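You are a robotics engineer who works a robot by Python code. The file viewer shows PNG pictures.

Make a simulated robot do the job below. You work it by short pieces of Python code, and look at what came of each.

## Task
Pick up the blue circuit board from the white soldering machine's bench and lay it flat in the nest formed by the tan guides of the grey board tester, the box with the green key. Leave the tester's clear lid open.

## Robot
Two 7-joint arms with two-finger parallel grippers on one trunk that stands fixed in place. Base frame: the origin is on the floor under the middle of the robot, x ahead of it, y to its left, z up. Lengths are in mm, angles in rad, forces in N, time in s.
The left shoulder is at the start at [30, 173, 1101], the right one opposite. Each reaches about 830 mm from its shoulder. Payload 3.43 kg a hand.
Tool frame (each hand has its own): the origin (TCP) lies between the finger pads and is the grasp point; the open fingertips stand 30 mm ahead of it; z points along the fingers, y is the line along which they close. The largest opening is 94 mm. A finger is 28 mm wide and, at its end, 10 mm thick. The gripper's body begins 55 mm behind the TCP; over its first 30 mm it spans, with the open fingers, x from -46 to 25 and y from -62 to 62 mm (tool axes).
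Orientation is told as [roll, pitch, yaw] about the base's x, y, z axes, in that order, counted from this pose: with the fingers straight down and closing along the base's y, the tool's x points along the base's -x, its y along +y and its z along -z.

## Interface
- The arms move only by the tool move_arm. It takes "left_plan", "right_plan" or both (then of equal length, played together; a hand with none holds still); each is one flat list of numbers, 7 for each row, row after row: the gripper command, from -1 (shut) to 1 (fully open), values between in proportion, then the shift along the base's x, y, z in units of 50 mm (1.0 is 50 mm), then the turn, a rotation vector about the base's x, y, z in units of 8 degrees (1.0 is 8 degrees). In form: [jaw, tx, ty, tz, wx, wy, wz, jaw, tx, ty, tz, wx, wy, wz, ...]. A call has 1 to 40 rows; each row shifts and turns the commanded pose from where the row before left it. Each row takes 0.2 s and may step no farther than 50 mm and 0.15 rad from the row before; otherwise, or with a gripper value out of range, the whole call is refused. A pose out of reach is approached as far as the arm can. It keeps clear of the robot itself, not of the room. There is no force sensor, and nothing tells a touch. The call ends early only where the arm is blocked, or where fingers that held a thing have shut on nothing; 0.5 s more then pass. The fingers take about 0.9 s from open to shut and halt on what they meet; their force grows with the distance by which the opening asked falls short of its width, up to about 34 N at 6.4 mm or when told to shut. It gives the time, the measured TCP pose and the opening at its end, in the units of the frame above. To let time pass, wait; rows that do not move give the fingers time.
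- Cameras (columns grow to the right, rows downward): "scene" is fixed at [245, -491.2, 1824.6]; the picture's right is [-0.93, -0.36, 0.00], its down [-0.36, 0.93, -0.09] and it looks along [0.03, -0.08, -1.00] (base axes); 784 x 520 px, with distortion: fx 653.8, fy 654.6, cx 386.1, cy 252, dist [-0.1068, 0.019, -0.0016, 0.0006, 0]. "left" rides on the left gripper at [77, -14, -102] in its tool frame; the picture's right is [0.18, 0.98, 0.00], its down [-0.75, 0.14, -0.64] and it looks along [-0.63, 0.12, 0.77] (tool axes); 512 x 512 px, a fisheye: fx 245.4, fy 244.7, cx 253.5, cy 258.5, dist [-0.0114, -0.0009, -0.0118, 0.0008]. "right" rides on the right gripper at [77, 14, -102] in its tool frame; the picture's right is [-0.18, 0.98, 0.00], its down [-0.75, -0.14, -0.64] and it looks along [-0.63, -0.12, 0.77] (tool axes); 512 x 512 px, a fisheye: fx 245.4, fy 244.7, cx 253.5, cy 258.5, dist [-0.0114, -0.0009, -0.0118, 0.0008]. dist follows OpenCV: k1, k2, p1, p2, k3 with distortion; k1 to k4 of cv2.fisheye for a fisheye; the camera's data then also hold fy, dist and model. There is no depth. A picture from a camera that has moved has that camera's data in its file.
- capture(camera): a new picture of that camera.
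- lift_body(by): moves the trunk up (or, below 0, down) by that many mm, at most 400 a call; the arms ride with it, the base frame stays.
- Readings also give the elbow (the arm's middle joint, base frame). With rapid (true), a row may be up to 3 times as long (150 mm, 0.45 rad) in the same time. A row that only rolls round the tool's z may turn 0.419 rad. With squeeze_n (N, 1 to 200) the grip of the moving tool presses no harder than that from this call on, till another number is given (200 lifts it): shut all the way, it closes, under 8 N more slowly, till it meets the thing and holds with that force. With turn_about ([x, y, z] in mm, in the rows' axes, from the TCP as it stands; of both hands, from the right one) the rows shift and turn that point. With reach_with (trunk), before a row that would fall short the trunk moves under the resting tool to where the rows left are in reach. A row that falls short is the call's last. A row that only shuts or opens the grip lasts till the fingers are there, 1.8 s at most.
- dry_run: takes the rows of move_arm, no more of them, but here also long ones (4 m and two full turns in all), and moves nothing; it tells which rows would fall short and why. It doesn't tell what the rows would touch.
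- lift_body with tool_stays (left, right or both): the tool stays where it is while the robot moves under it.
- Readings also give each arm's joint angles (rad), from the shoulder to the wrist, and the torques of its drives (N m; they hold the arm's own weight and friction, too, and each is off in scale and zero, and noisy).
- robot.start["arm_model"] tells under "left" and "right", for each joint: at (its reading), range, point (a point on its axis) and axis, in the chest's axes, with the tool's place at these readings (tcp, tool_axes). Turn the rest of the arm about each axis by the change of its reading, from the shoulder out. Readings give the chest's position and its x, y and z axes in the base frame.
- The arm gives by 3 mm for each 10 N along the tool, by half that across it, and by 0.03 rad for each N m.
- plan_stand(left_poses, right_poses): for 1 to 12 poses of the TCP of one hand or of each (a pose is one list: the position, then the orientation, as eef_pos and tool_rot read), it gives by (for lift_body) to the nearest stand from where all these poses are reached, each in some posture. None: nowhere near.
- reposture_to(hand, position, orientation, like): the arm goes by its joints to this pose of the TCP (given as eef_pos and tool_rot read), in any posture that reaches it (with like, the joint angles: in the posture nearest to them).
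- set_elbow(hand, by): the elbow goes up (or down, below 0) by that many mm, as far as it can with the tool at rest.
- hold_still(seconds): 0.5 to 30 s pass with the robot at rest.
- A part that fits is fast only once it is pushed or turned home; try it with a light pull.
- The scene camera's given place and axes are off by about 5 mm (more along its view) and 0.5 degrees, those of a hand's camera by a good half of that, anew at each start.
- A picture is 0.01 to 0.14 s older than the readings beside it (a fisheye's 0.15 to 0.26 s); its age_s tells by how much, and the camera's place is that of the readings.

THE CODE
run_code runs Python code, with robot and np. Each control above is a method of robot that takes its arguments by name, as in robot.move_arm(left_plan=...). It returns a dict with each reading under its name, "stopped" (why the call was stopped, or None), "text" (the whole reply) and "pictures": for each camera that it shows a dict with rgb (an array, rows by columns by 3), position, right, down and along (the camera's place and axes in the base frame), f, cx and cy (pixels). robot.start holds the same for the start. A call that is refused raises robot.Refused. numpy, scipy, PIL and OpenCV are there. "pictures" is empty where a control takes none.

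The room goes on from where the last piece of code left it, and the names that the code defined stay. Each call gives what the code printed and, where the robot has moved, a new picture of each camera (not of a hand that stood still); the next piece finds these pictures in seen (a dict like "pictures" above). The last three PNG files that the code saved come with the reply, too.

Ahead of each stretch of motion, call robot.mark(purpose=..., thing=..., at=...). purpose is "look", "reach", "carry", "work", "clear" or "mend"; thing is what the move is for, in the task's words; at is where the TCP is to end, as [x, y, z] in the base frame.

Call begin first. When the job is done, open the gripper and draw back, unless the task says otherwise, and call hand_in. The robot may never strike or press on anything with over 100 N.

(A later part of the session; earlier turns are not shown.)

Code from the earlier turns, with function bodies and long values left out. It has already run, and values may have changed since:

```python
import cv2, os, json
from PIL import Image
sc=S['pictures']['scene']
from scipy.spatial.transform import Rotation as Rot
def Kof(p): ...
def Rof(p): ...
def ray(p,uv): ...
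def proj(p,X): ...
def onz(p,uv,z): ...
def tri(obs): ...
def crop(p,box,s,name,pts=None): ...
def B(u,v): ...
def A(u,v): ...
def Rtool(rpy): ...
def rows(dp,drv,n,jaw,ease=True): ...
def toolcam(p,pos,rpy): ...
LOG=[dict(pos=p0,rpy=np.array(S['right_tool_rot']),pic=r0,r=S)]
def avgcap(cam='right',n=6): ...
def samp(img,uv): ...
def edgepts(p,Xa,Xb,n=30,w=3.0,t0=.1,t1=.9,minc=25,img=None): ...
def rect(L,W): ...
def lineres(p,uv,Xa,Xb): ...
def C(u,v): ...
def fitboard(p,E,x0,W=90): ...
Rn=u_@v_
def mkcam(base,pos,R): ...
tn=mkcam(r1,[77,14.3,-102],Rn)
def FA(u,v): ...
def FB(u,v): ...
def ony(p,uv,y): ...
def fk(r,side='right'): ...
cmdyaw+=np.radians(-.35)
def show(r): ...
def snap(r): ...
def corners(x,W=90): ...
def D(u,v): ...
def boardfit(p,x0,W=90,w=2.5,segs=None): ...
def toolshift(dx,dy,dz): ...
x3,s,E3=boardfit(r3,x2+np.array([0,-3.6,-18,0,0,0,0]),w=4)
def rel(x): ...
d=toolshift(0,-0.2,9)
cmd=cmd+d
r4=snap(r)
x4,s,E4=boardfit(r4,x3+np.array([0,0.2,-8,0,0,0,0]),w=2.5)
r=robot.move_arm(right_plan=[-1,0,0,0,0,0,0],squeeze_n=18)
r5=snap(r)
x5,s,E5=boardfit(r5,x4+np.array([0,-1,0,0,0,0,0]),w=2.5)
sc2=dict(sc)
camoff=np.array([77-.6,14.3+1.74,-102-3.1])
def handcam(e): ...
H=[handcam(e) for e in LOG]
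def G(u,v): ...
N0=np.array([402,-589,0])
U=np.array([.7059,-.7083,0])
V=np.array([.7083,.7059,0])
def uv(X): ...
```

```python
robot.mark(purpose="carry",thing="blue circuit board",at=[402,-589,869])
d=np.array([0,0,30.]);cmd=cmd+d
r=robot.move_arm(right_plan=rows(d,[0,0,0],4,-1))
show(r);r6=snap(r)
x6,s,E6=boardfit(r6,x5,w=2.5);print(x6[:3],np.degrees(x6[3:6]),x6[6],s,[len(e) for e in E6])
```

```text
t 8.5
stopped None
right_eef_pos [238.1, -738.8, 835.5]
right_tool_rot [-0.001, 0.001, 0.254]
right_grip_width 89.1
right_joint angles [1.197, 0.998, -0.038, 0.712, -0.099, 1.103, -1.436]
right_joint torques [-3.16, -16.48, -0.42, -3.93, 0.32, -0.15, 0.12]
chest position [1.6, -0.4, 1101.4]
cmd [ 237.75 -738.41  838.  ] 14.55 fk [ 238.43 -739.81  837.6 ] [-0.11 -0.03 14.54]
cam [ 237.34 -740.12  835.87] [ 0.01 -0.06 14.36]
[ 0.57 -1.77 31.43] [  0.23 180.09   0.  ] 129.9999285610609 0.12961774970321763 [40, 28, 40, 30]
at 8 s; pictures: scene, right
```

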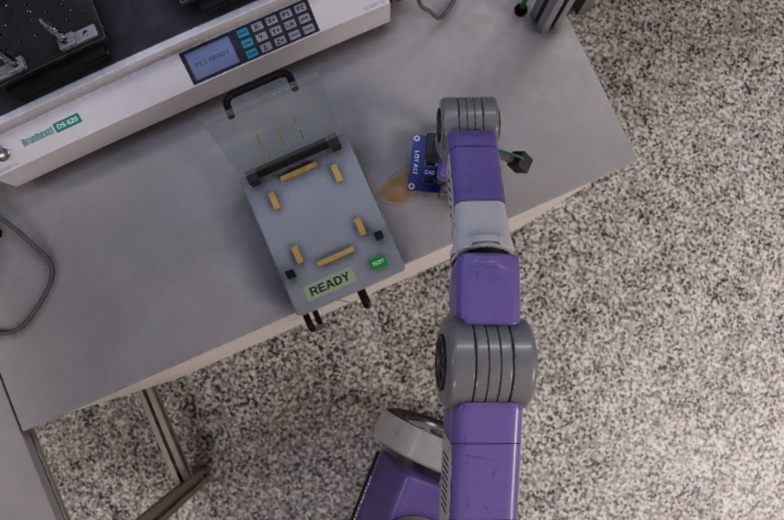

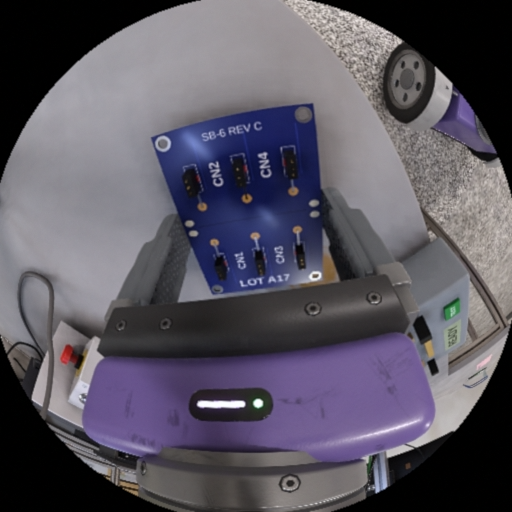

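```python
def sm(t,a,b):
    s=np.clip((t-a)/(b-a),0,1);return 3*s**2-2*s**3
n=18;t=np.linspace(0,1,n+1);goal=np.array([402,-589,905.]);gy=np.radians(-45.1)
P=np.zeros((n+1,3));P[:,:2]=cmd[:2]+np.outer(sm(t,.1,.95),goal[:2]-cmd[:2]);P[:,2]=cmd[2]+(928-cmd[2])*sm(t,0,.38)+(905-928)*sm(t,.7,1)
Y=cmdyaw+(gy-cmdyaw)*sm(t,.03,.8)
pl=[]
for i in range(n): pl+=[-1]+list((P[i+1]-P[i])/50)+[0,0,np.degrees(Y[i+1]-Y[i])/8]
pl=[float(v) for v in pl]
for p_,y_ in zip(P,Y):
    c=uv(rect(130,90)@Rot.from_euler('z',y_).as_matrix().T+p_-[0,0,30]);print(c.max(0),end=' ')
dr=robot.dry_run(right_plan=pl)['text'];print(dr)
if 'every row' in dr:
    r=robot.move_arm(right_plan=pl);cmd=goal.copy();cmdyaw=gy
    show(r);r7=snap(r)
    x7,s,E7=boardfit(r7,x6,w=2);print(x7[:3],np.degrees(x7[3:6]),x7[6],s,[len(e) for e in E7])
    crop(r7,(70,10,400,320),4,'a.png')
```

```text
[  61.56 -142.98  808.  ] [  61.67 -142.96  813.21] [  62.6  -142.72  826.58] [  64.35 -138.88  844.75] [  66.57 -130.61  864.34] [  68.78 -118.96  881.97] [  70.56 -104.9   894.26] [ 71.61 -89.3  898.  ] [ 71.75 -72.85 898.  ] [ 71.   -56.08 898.  ] [ 69.54 -39.38 898.  ] [ 67.7  -23.04 898.  ] [ 65.87  -7.29 898.  ] [ 64.52   7.66 897.64] [ 64.03  21.53 894.16] [ 64.48  33.61 888.41] [ 64.85  41.73 882.13] [ 65.    44.97 877.07] [ 65.  45. 875.] every row is in reach
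t 12.4
stopped None
right_eef_pos [402.4, -589.2, 903.8]
right_tool_rot [-0.004, -0.002, -0.782]
right_grip_width 89.1
right_joint angles [0.646, 0.759, -0.291, 1.162, -0.044, 0.977, -0.031]
right_joint torques [-4.71, -14.6, -0.57, -3.76, 0.36, -0.26, 0.12]
chest position [1.6, -0.5, 1101.4]
cmd [ 402. -589.  905.] -45.1 fk [ 402.63 -588.61  903.94] [ -0.16  -0.13 -44.82]
cam [ 400.82 -588.65  903.63] [ -0.24  -0.13 -44.9 ]
[-0.3  -1.69 31.57] [ -0.16 180.17   0.07] 132.5515405642103 0.17475022068793242 [37, 30, 40, 25]
at 12 s; pictures: scene, right, a.png
```

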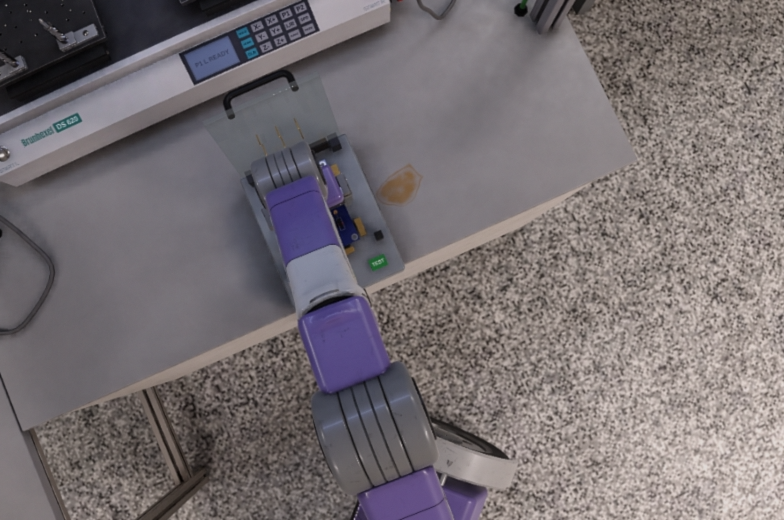

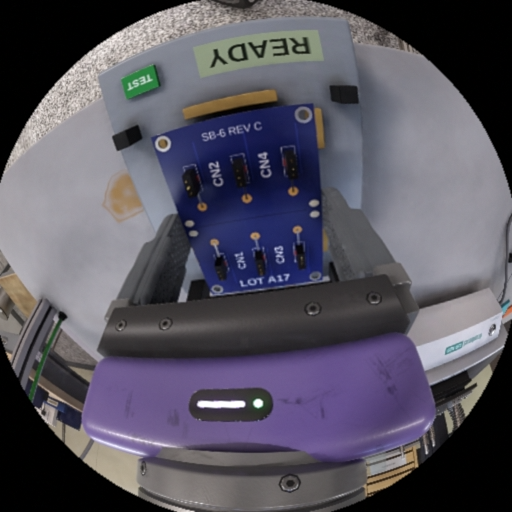

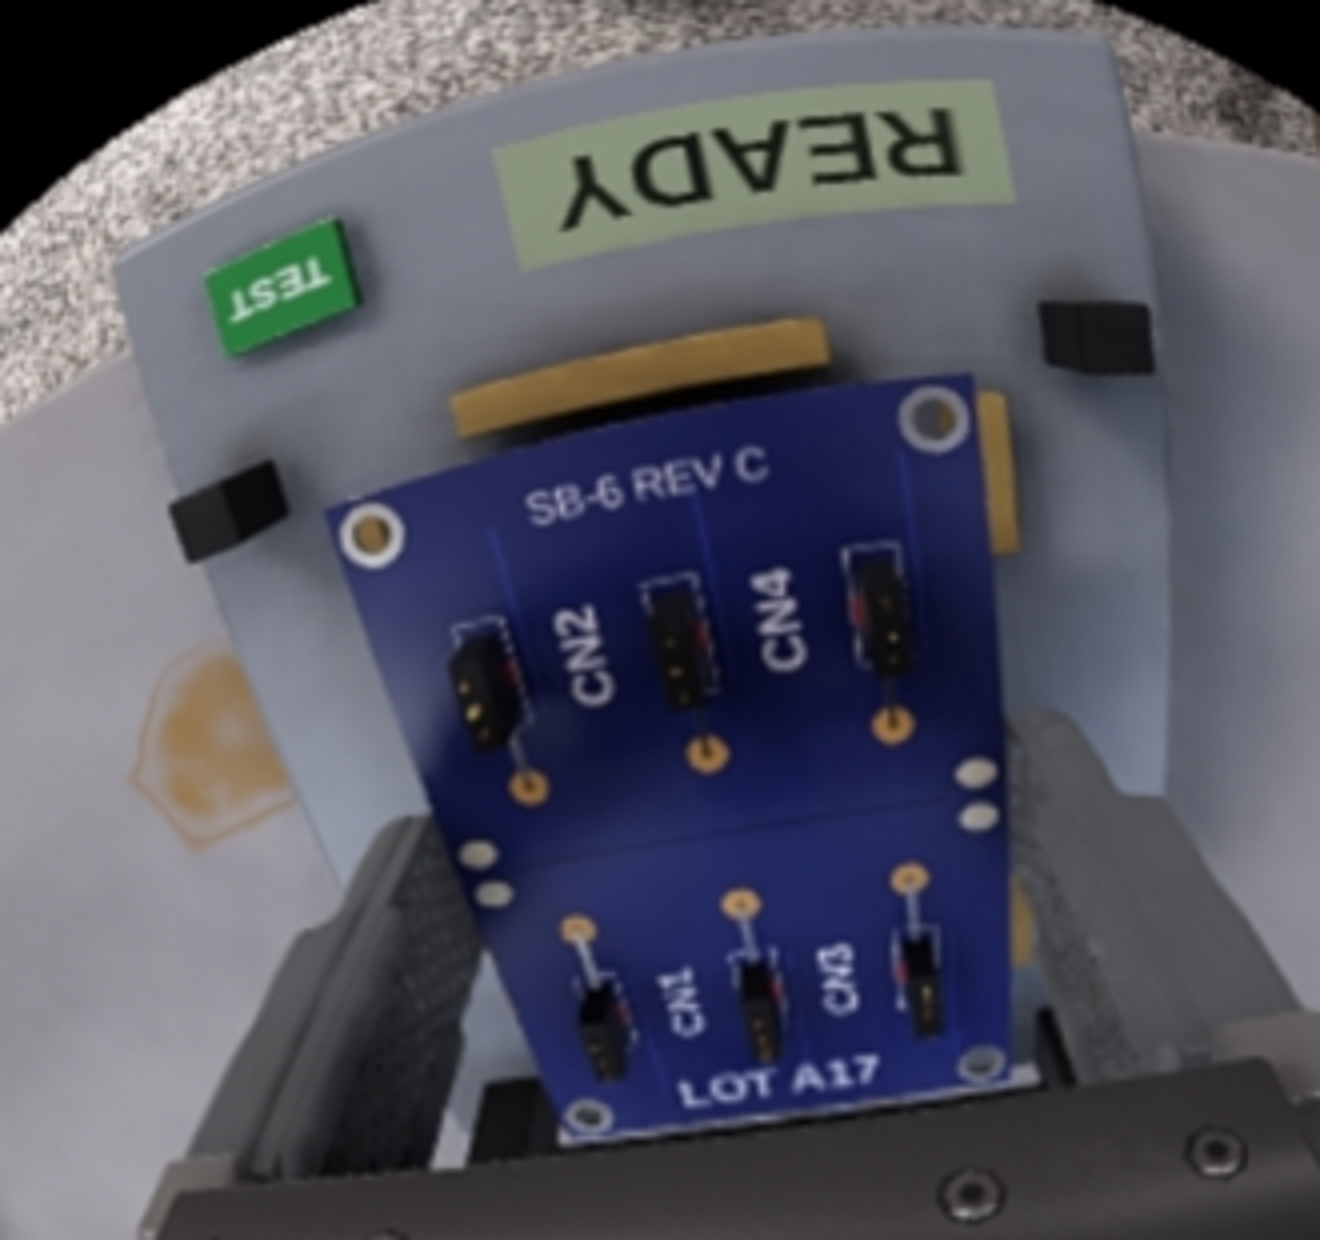

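```python
# nest layout from the start scene picture: blob centroids / sizes of guides
img=sc['rgb'].astype(float)
tan=(img[...,0]-img[...,2])
from scipy import ndimage as ni
cs=[A(543,608),A(728,1032),A(421,754),A(535,1023),A(733,615),A(852,884)]
lab,_=ni.label(tan>20)
GC=[]
for u,v in cs:
    m=ni.binary_dilation(lab==lab[int(round(v)),int(round(u))],iterations=2);yy,xx=np.nonzero(m)
    w=np.clip((tan[m]+10)/(np.percentile(tan[m],90)+10),0,1);X=uv(onz(sc2,np.c_[xx,yy],846))
    c=(X*w[:,None]).sum(0)/w.sum();GC.append(c);print(c,w.sum()*1.5**2)
GC=np.array(GC);print(GC.mean(0))
lbl=uv(onz(sc2,[A(833,1153),A(595,1260),A(563,1187),A(803,1081)],839));print('label',lbl)
print('box',uv(onz(sc2,[A(1078,1098),A(540,1330),A(252,650),A(778,420)],838)))
print('key',uv(onz(sc2,[A(940,1062)],843)),'posts',uv(onz(sc2,[A(944,925),A(503,1120)],861)))
def K7(u,v): return (70+u/4-.5,10+v/4-.5)
t7=mkcam(r7,tn['position'],Rn)
bcen=np.array([.6,-1.75,31.5])
zt=33.1+(903.9-30-839)
print('label',onz(t7,[K7(491,151),K7(992,80),K7(1016,203),K7(522,273)],zt)-bcen)
print('box',onz(t7,[K7(111,262),K7(1108,37),K7(338,890),K7(1166,790)],zt+1)-bcen)
print('front',onz(t7,[K7(449,398),K7(824,318),K7(832,362),K7(461,439)],zt-7)-bcen)
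print('side',onz(t7,[K7(1004,391),K7(1020,552),K7(1031,962)],zt-7)-bcen)
print('key',onz(t7,[K7(279,288)],zt-4)-bcen)
print('posts',onz(t7,[K7(167,510),K7(190,564),K7(1148,304),K7(1155,373)],zt-23)-bcen)
```

```text
[ 70.8    0.02 846.  ] 548.0454545454545
[-71.27  -0.46 846.  ] 491.5953947368421
[ 44.18  51.86 846.  ] 252.81000000000003
[-45.41  51.68 846.  ] 267.24
[ 44.55 -51.88 846.  ] 254.334375
[-44.94 -52.04 846.  ] 257.6712328767123
[ -0.35  -0.13 846.  ]
label [[-116.47  -14.37  839.  ]
 [-117.21   64.28  839.  ]
 [ -93.13   64.48  839.  ]
 [ -92.88  -14.74  839.  ]]
box [[-130.96  -88.81  838.  ]
 [-129.84   87.95  838.  ]
 [  97.31   88.23  838.  ]
 [  97.79  -88.75  838.  ]]
key [[-104.55  -54.9   843.  ]] posts [[-69.05 -72.   861.  ]
 [-69.62  70.74 861.  ]]
label [[117.08 -16.15  36.5 ]
 [117.11  65.17  36.5 ]
 [ 92.73  65.    36.5 ]
 [ 92.83 -16.    36.5 ]]
box [[128.31 -90.01  37.5 ]
 [128.48  88.31  37.5 ]
 [-18.05 -90.83  37.5 ]
 [-25.46  88.01  37.5 ]]
front [[ 74.51 -31.27  29.5 ]
 [ 74.42  29.5   29.5 ]
 [ 66.82  29.51  29.5 ]
 [ 66.94 -31.17  29.5 ]]
side [[ 59.06  56.47  29.5 ]
 [ 30.36  56.47  29.5 ]
 [-59.79  55.88  29.5 ]]
key [[105.   -55.86  32.5 ]]
posts [[ 73.93 -78.44  13.5 ]
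 [ 63.36 -77.77  13.5 ]
 [ 74.2   76.7   13.5 ]
 [ 62.94  76.74  13.5 ]]
at 12 s; pictures: none, as the robot has not moved
```

```python
d=toolshift(-.2,-.6,21);cmd=cmd+d
r=robot.move_arm(right_plan=rows(d,[0,0,0],4,-1))
show(r);r8=snap(r)
t8=mkcam(r8,tn['position'],Rn)
def ortho(t,z,name,s=6,outline=True):
    xs=np.arange(125,-85,-1/s);ys=np.arange(-100,100,1/s);XX,YY=np.meshgrid(xs,ys,indexing='ij')
    q=proj(t,np.c_[XX.ravel(),YY.ravel(),np.full(XX.size,z)]+bcen).astype(np.float32).reshape(len(xs),len(ys),2)
    im=cv2.remap(t['rgb'],q[...,0],q[...,1],cv2.INTER_CUBIC)
    if outline: cv2.rectangle(im,(int(55*s),int(60*s)),(int(145*s),int(190*s)),(255,0,0),1)
    Image.fromarray(im).save(name)
def edge(t,a,b,z,w=3):
    e=edgepts(t,np.r_[a,z]+bcen,np.r_[b,z]+bcen,16,w,minc=12);X=onz(t,e,z+bcen[2])-bcen;h=len(X)//2
    return np.median(X[:h],0)[:2],np.median(X[h:],0)[:2]
def nest(t,z):
    for nm,a,b,zz in[('lab L',(95,-15.5),(115,-15.5),z),('lab R',(95,64.5),(115,64.5),z),('lab near',(92.7,-12),(92.7,60),z),('front out',(74.5,-28),(74.5,28),z-7),('front in',(67,-28),(67,28),z-7),('front L',(69,-30.5),(73,-30.5),z-7),('front R',(69,30),(73,30),z-7),('R1 out',(33,56),(56,56),z-7),('R2 out',(-45,56),(-57,56),z-7),('L1 out',(33,-56),(56,-56),z-7),('L2 out',(-40,-56),(-56,-56),z-7)]:
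        try: print(nm,*edge(t,a,b,zz))
        except Exception as ex: print(nm,'-')
nest(t7,35.5);print();nest(t8,14.5)
ortho(t8,7.5,'a.png')
```

```text
t 13.5
stopped None
right_eef_pos [401.9, -590.0, 882.4]
right_tool_rot [-0.004, -0.002, -0.782]
right_grip_width 89.1
right_joint angles [0.663, 0.796, -0.286, 1.159, -0.038, 0.942, -0.038]
right_joint torques [-4.94, -15.08, -0.55, -3.36, 0.38, -0.26, 0.09]
chest position [1.6, -0.5, 1101.4]
cmd [ 401.72 -589.57  884.  ] -45.1 fk [ 401.31 -589.91  882.99] [ -0.15  -0.06 -44.8 ]
cam [ 400.31 -591.41  882.44] [ -0.14  -0.23 -44.86]
lab L [100.75 -15.85] [109.28 -15.83]
lab R [100.78  64.7 ] [109.34  64.75]
lab near [92.78  8.64] [92.76 39.36]
front out [ 74.89 -11.95] [74.96 11.96]
front in [ 66.81 -11.95] [66.78 11.94]
front L [ 70.15 -30.93] [ 71.86 -30.99]
front R [70.1  29.07] [71.8  29.03]
R1 out [39.59 55.95] [49.41 56.18]
R2 out [-48.49  56.32] [-53.73  56.91]
L1 out [ 39.51 -58.05] [ 49.41 -57.27]
L2 out [-45.15 -58.1 ] [-51.94 -57.92]

lab L [100.66 -14.07] [109.17 -14.01]
lab R [101.    65.61] [109.6   65.64]
lab near [93.23  8.65] [93.15 39.4 ]
front out [ 75.4  -11.95] [75.34 11.97]
front in [ 67.58 -11.94] [67.51 11.96]
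front L [ 70.11 -28.97] [ 71.81 -28.97]
front R [70.17 30.37] [71.87 30.27]
R1 out [39.59 57.14] [49.44 57.19]
R2 out [-47.88  53.57] [-53.36  55.18]
L1 out [ 39.6  -55.93] [ 49.41 -55.87]
L2 out [-44.67 -56.19] [-51.47 -56.14]
at 14 s; pictures: scene, right, a.png
```

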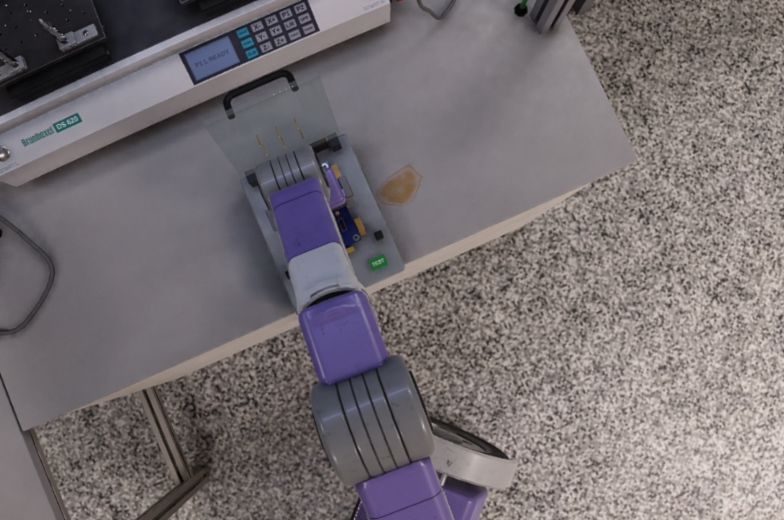

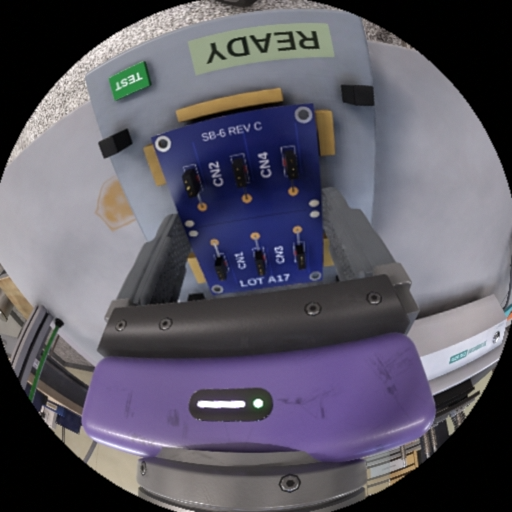

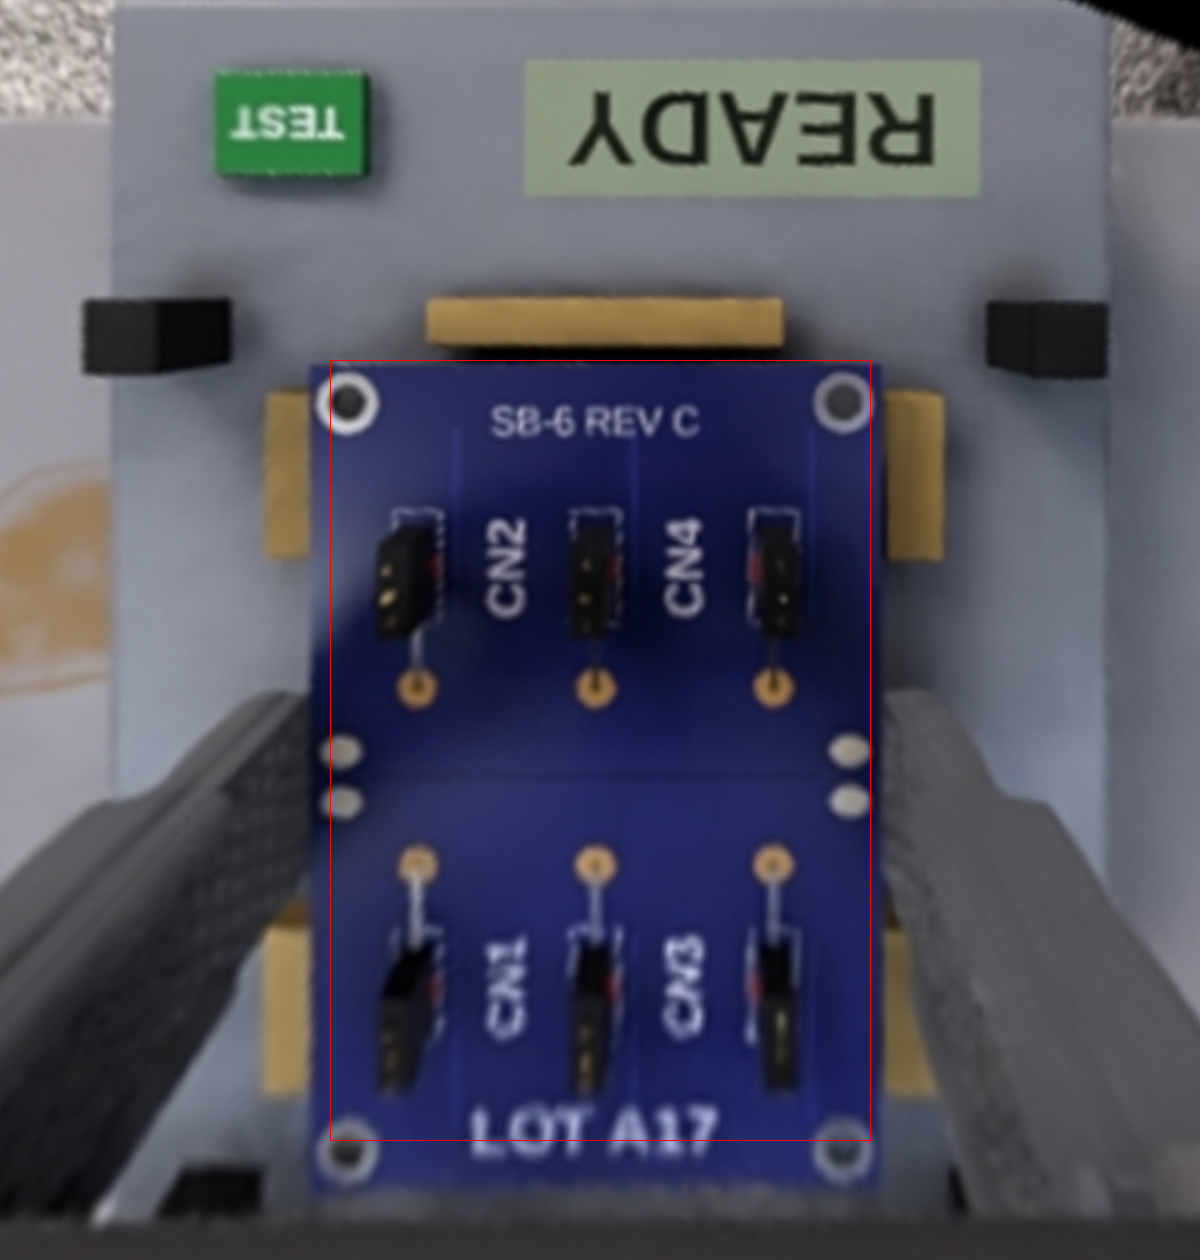

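```python
d=toolshift(.3,.7,14.7);cmd=cmd+d
r=robot.move_arm(right_plan=rows(d,[0,0,0],5,-1))
show(r);r9=snap(r)
t9=mkcam(r9,tn['position'],Rn)
nest(t9,1.6)
x9,s,E9=boardfit(r9,x6,w=1.5);print(x9[:3],np.degrees(x9[3:6]),x9[6],s,[len(e) for e in E9])
ortho(t9,0,'a.png',outline=False)
```

```text
t 14.8
stopped None
right_eef_pos [402.0, -588.9, 869.8]
right_tool_rot [0.001, -0.001, -0.782]
right_grip_width 89.1
right_joint angles [0.672, 0.82, -0.281, 1.152, -0.033, 0.923, -0.042]
right_joint torques [-4.59, -12.63, -0.53, -2.92, 0.35, -0.21, 0.18]
chest position [1.3, -0.3, 1101.4]
cmd [ 402.   -588.86  869.3 ] -45.1 fk [ 402.45 -589.92  870.94] [  0.03  -0.13 -44.73]
cam [ 402.49 -589.66  870.27] [ -0.01  -0.13 -44.91]
lab L [100.68 -14.68] [109.19 -14.65]
lab R [101.1   65.81] [109.72  65.88]
lab near [93.25  8.65] [93.14 39.41]
front out [ 75.23 -11.95] [75.17 11.97]
front in [ 67.32 -11.95] [67.15 11.95]
front L [ 70.13 -29.86] [ 71.83 -29.82]
front R [70.16 30.28] [71.87 30.3 ]
R1 out [39.58 57.26] [49.43 57.27]
R2 out [-47.74  53.49] [-53.34  55.26]
L1 out [ 39.51 -57.1 ] [ 49.37 -57.06]
L2 out [-45.15 -57.45] [-51.99 -57.38]
[ 0.59 -1.65 31.43] [ -0.21 180.86   0.17] 133.90909961436333 0.1785684838937897 [32, 23, 37, 30]
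at 15 s; pictures: scene, right, a.png
```

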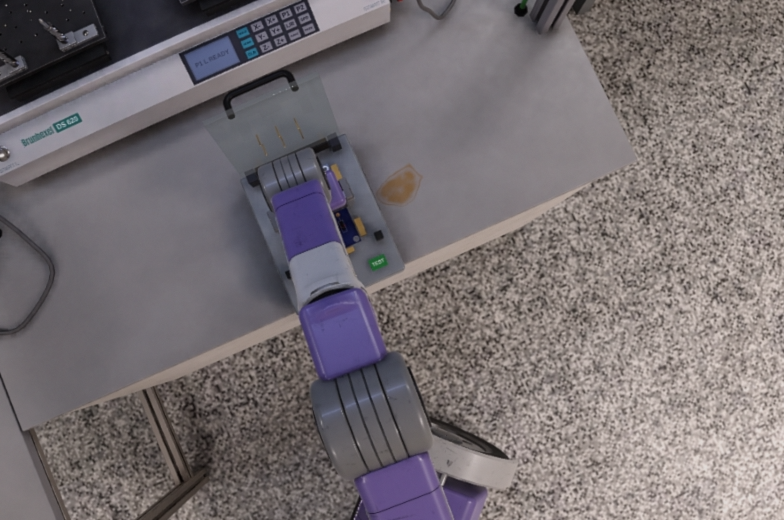

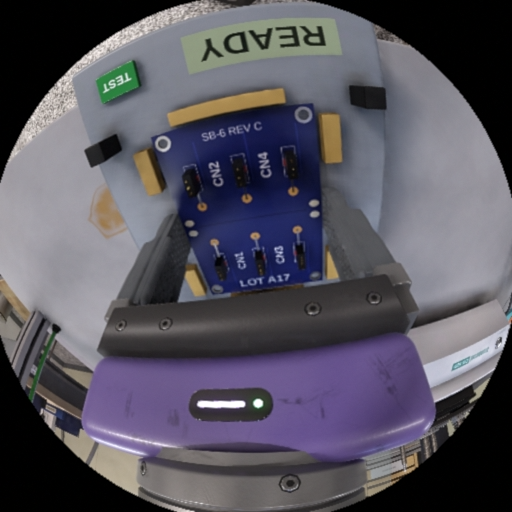

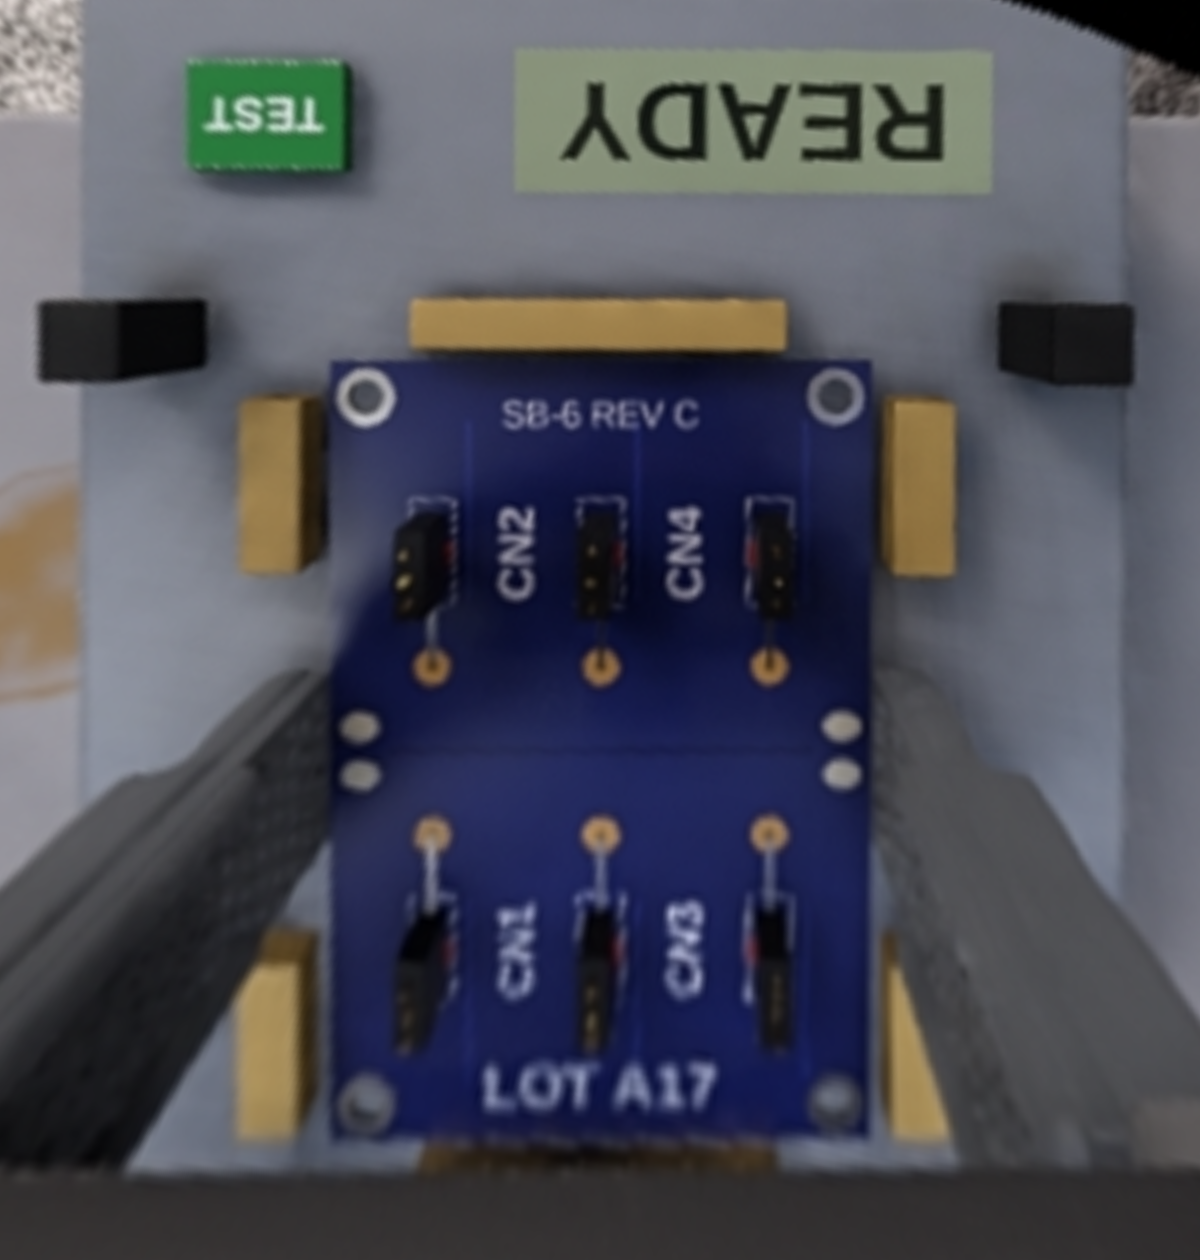

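```python
goal=np.array([305,-492,985.])
robot.mark(purpose="clear",thing="blue circuit board",at=goal.tolist())
n=11;t=np.linspace(0,1,n+1)
P=np.zeros((n+1,3));P[:,:2]=cmd[:2]+np.outer(sm(t,.36,1),goal[:2]-cmd[:2]);P[:,2]=cmd[2]+(goal[2]-cmd[2])*sm(t,0,.75)
pl=[1,0,0,0,0,0,0]
for i in range(n): pl+=[1]+list((P[i+1]-P[i])/50)+[0,0,0]
r=robot.move_arm(right_plan=[float(v) for v in pl]);cmd=goal.copy()
show(r);r10=snap(r)
s2=avgcap('scene')
crop(s2,(190,50,420,340),5,'a.png')
crop(r10,(150,130,370,320),6,'b.png')
```

```text
t 18.1
stopped None
right_eef_pos [303.8, -492.9, 981.8]
right_tool_rot [0.001, -0.003, -0.793]
right_grip_width 93.8
right_joint angles [0.459, 0.241, -0.372, 1.854, -0.209, 0.813, 0.105]
right_joint torques [-3.36, -9.47, 0.39, -3.29, 0.35, -0.09, 0.15]
chest position [1.6, -0.5, 1101.4]
cmd [ 305. -492.  985.] -45.1 fk [ 304.37 -492.89  984.11] [  0.02  -0.21 -45.28]
cam [ 304.19 -494.06  982.87] [ -0.02  -0.27 -45.32]
at 18 s; pictures: scene, right, a.png, b.png
```

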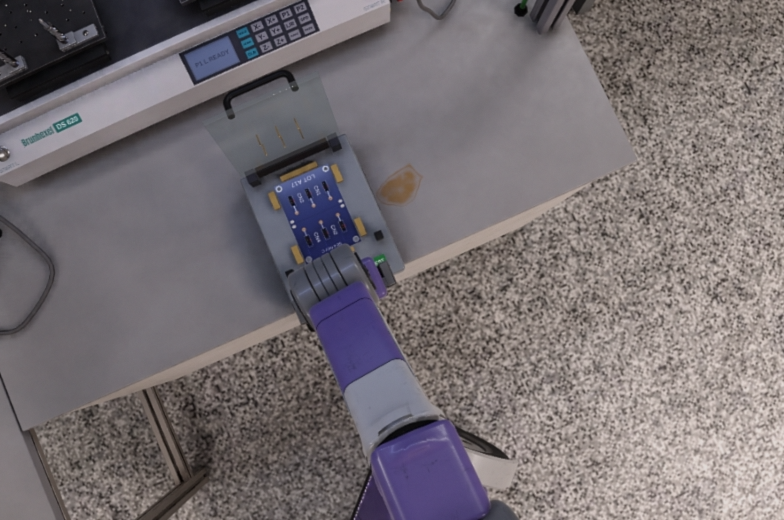

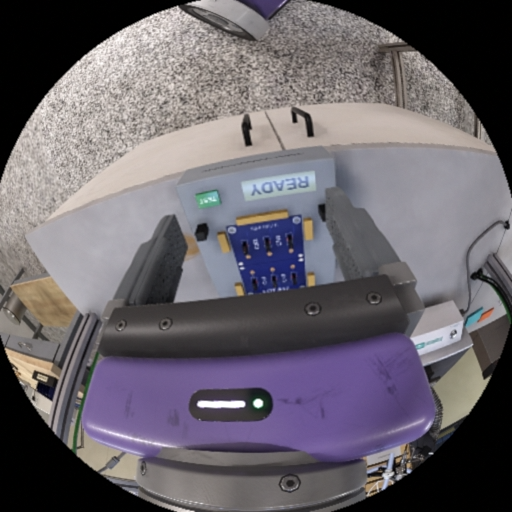

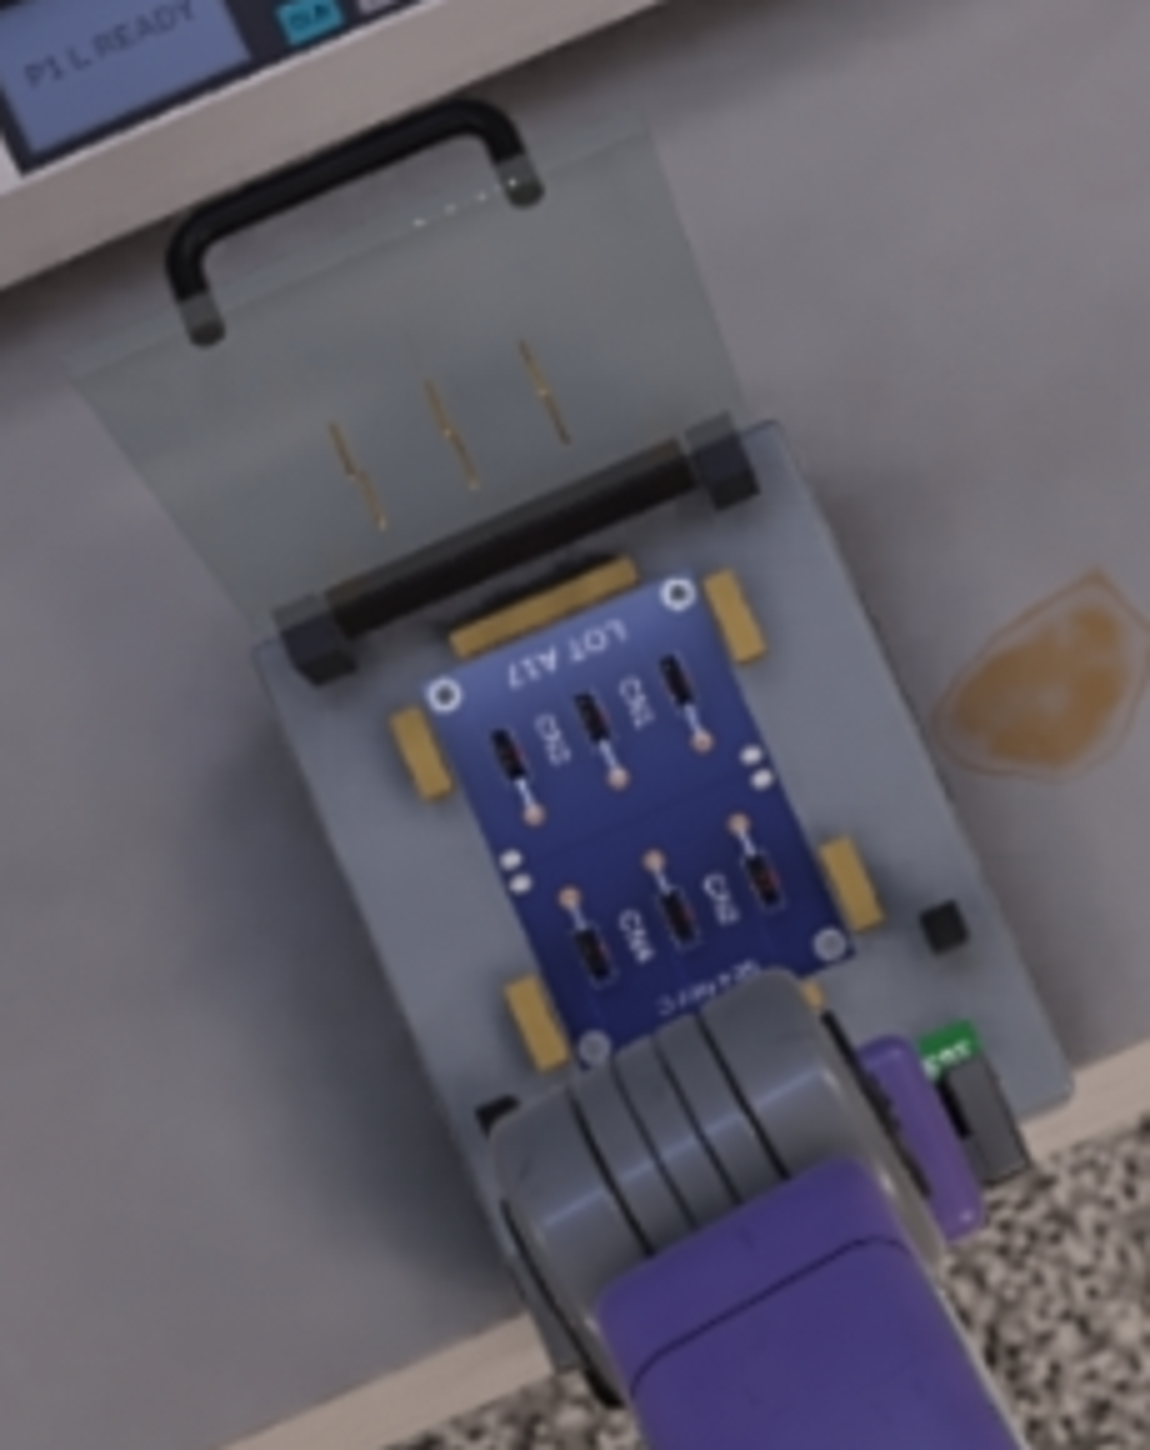

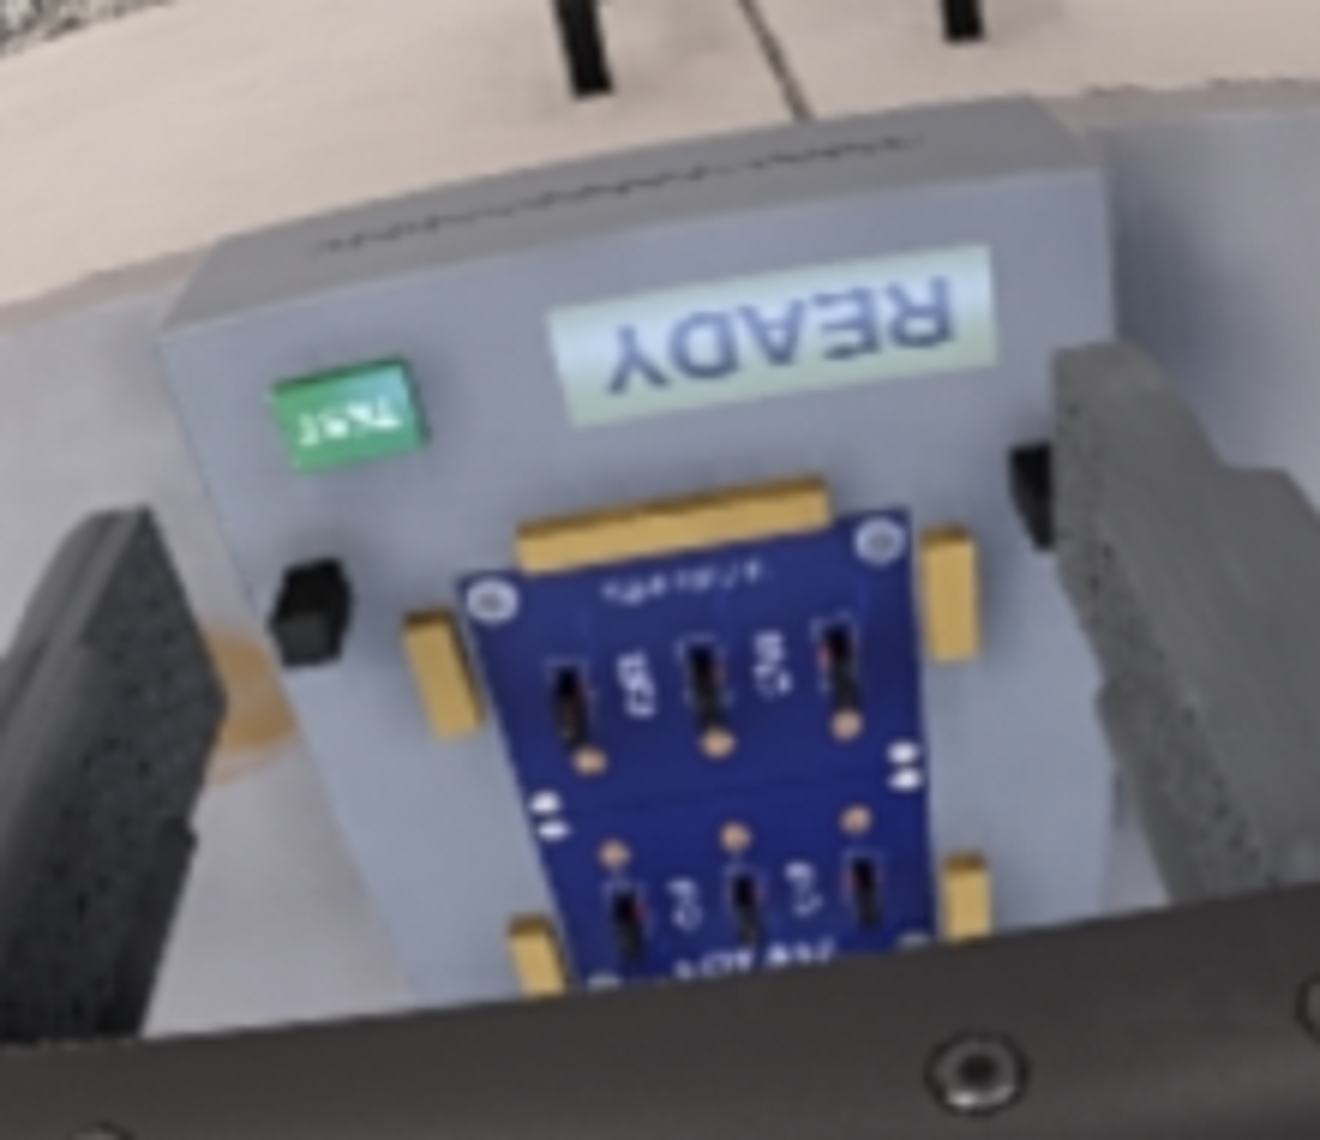

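Request:
hand_in()

```text
Handed in.
```

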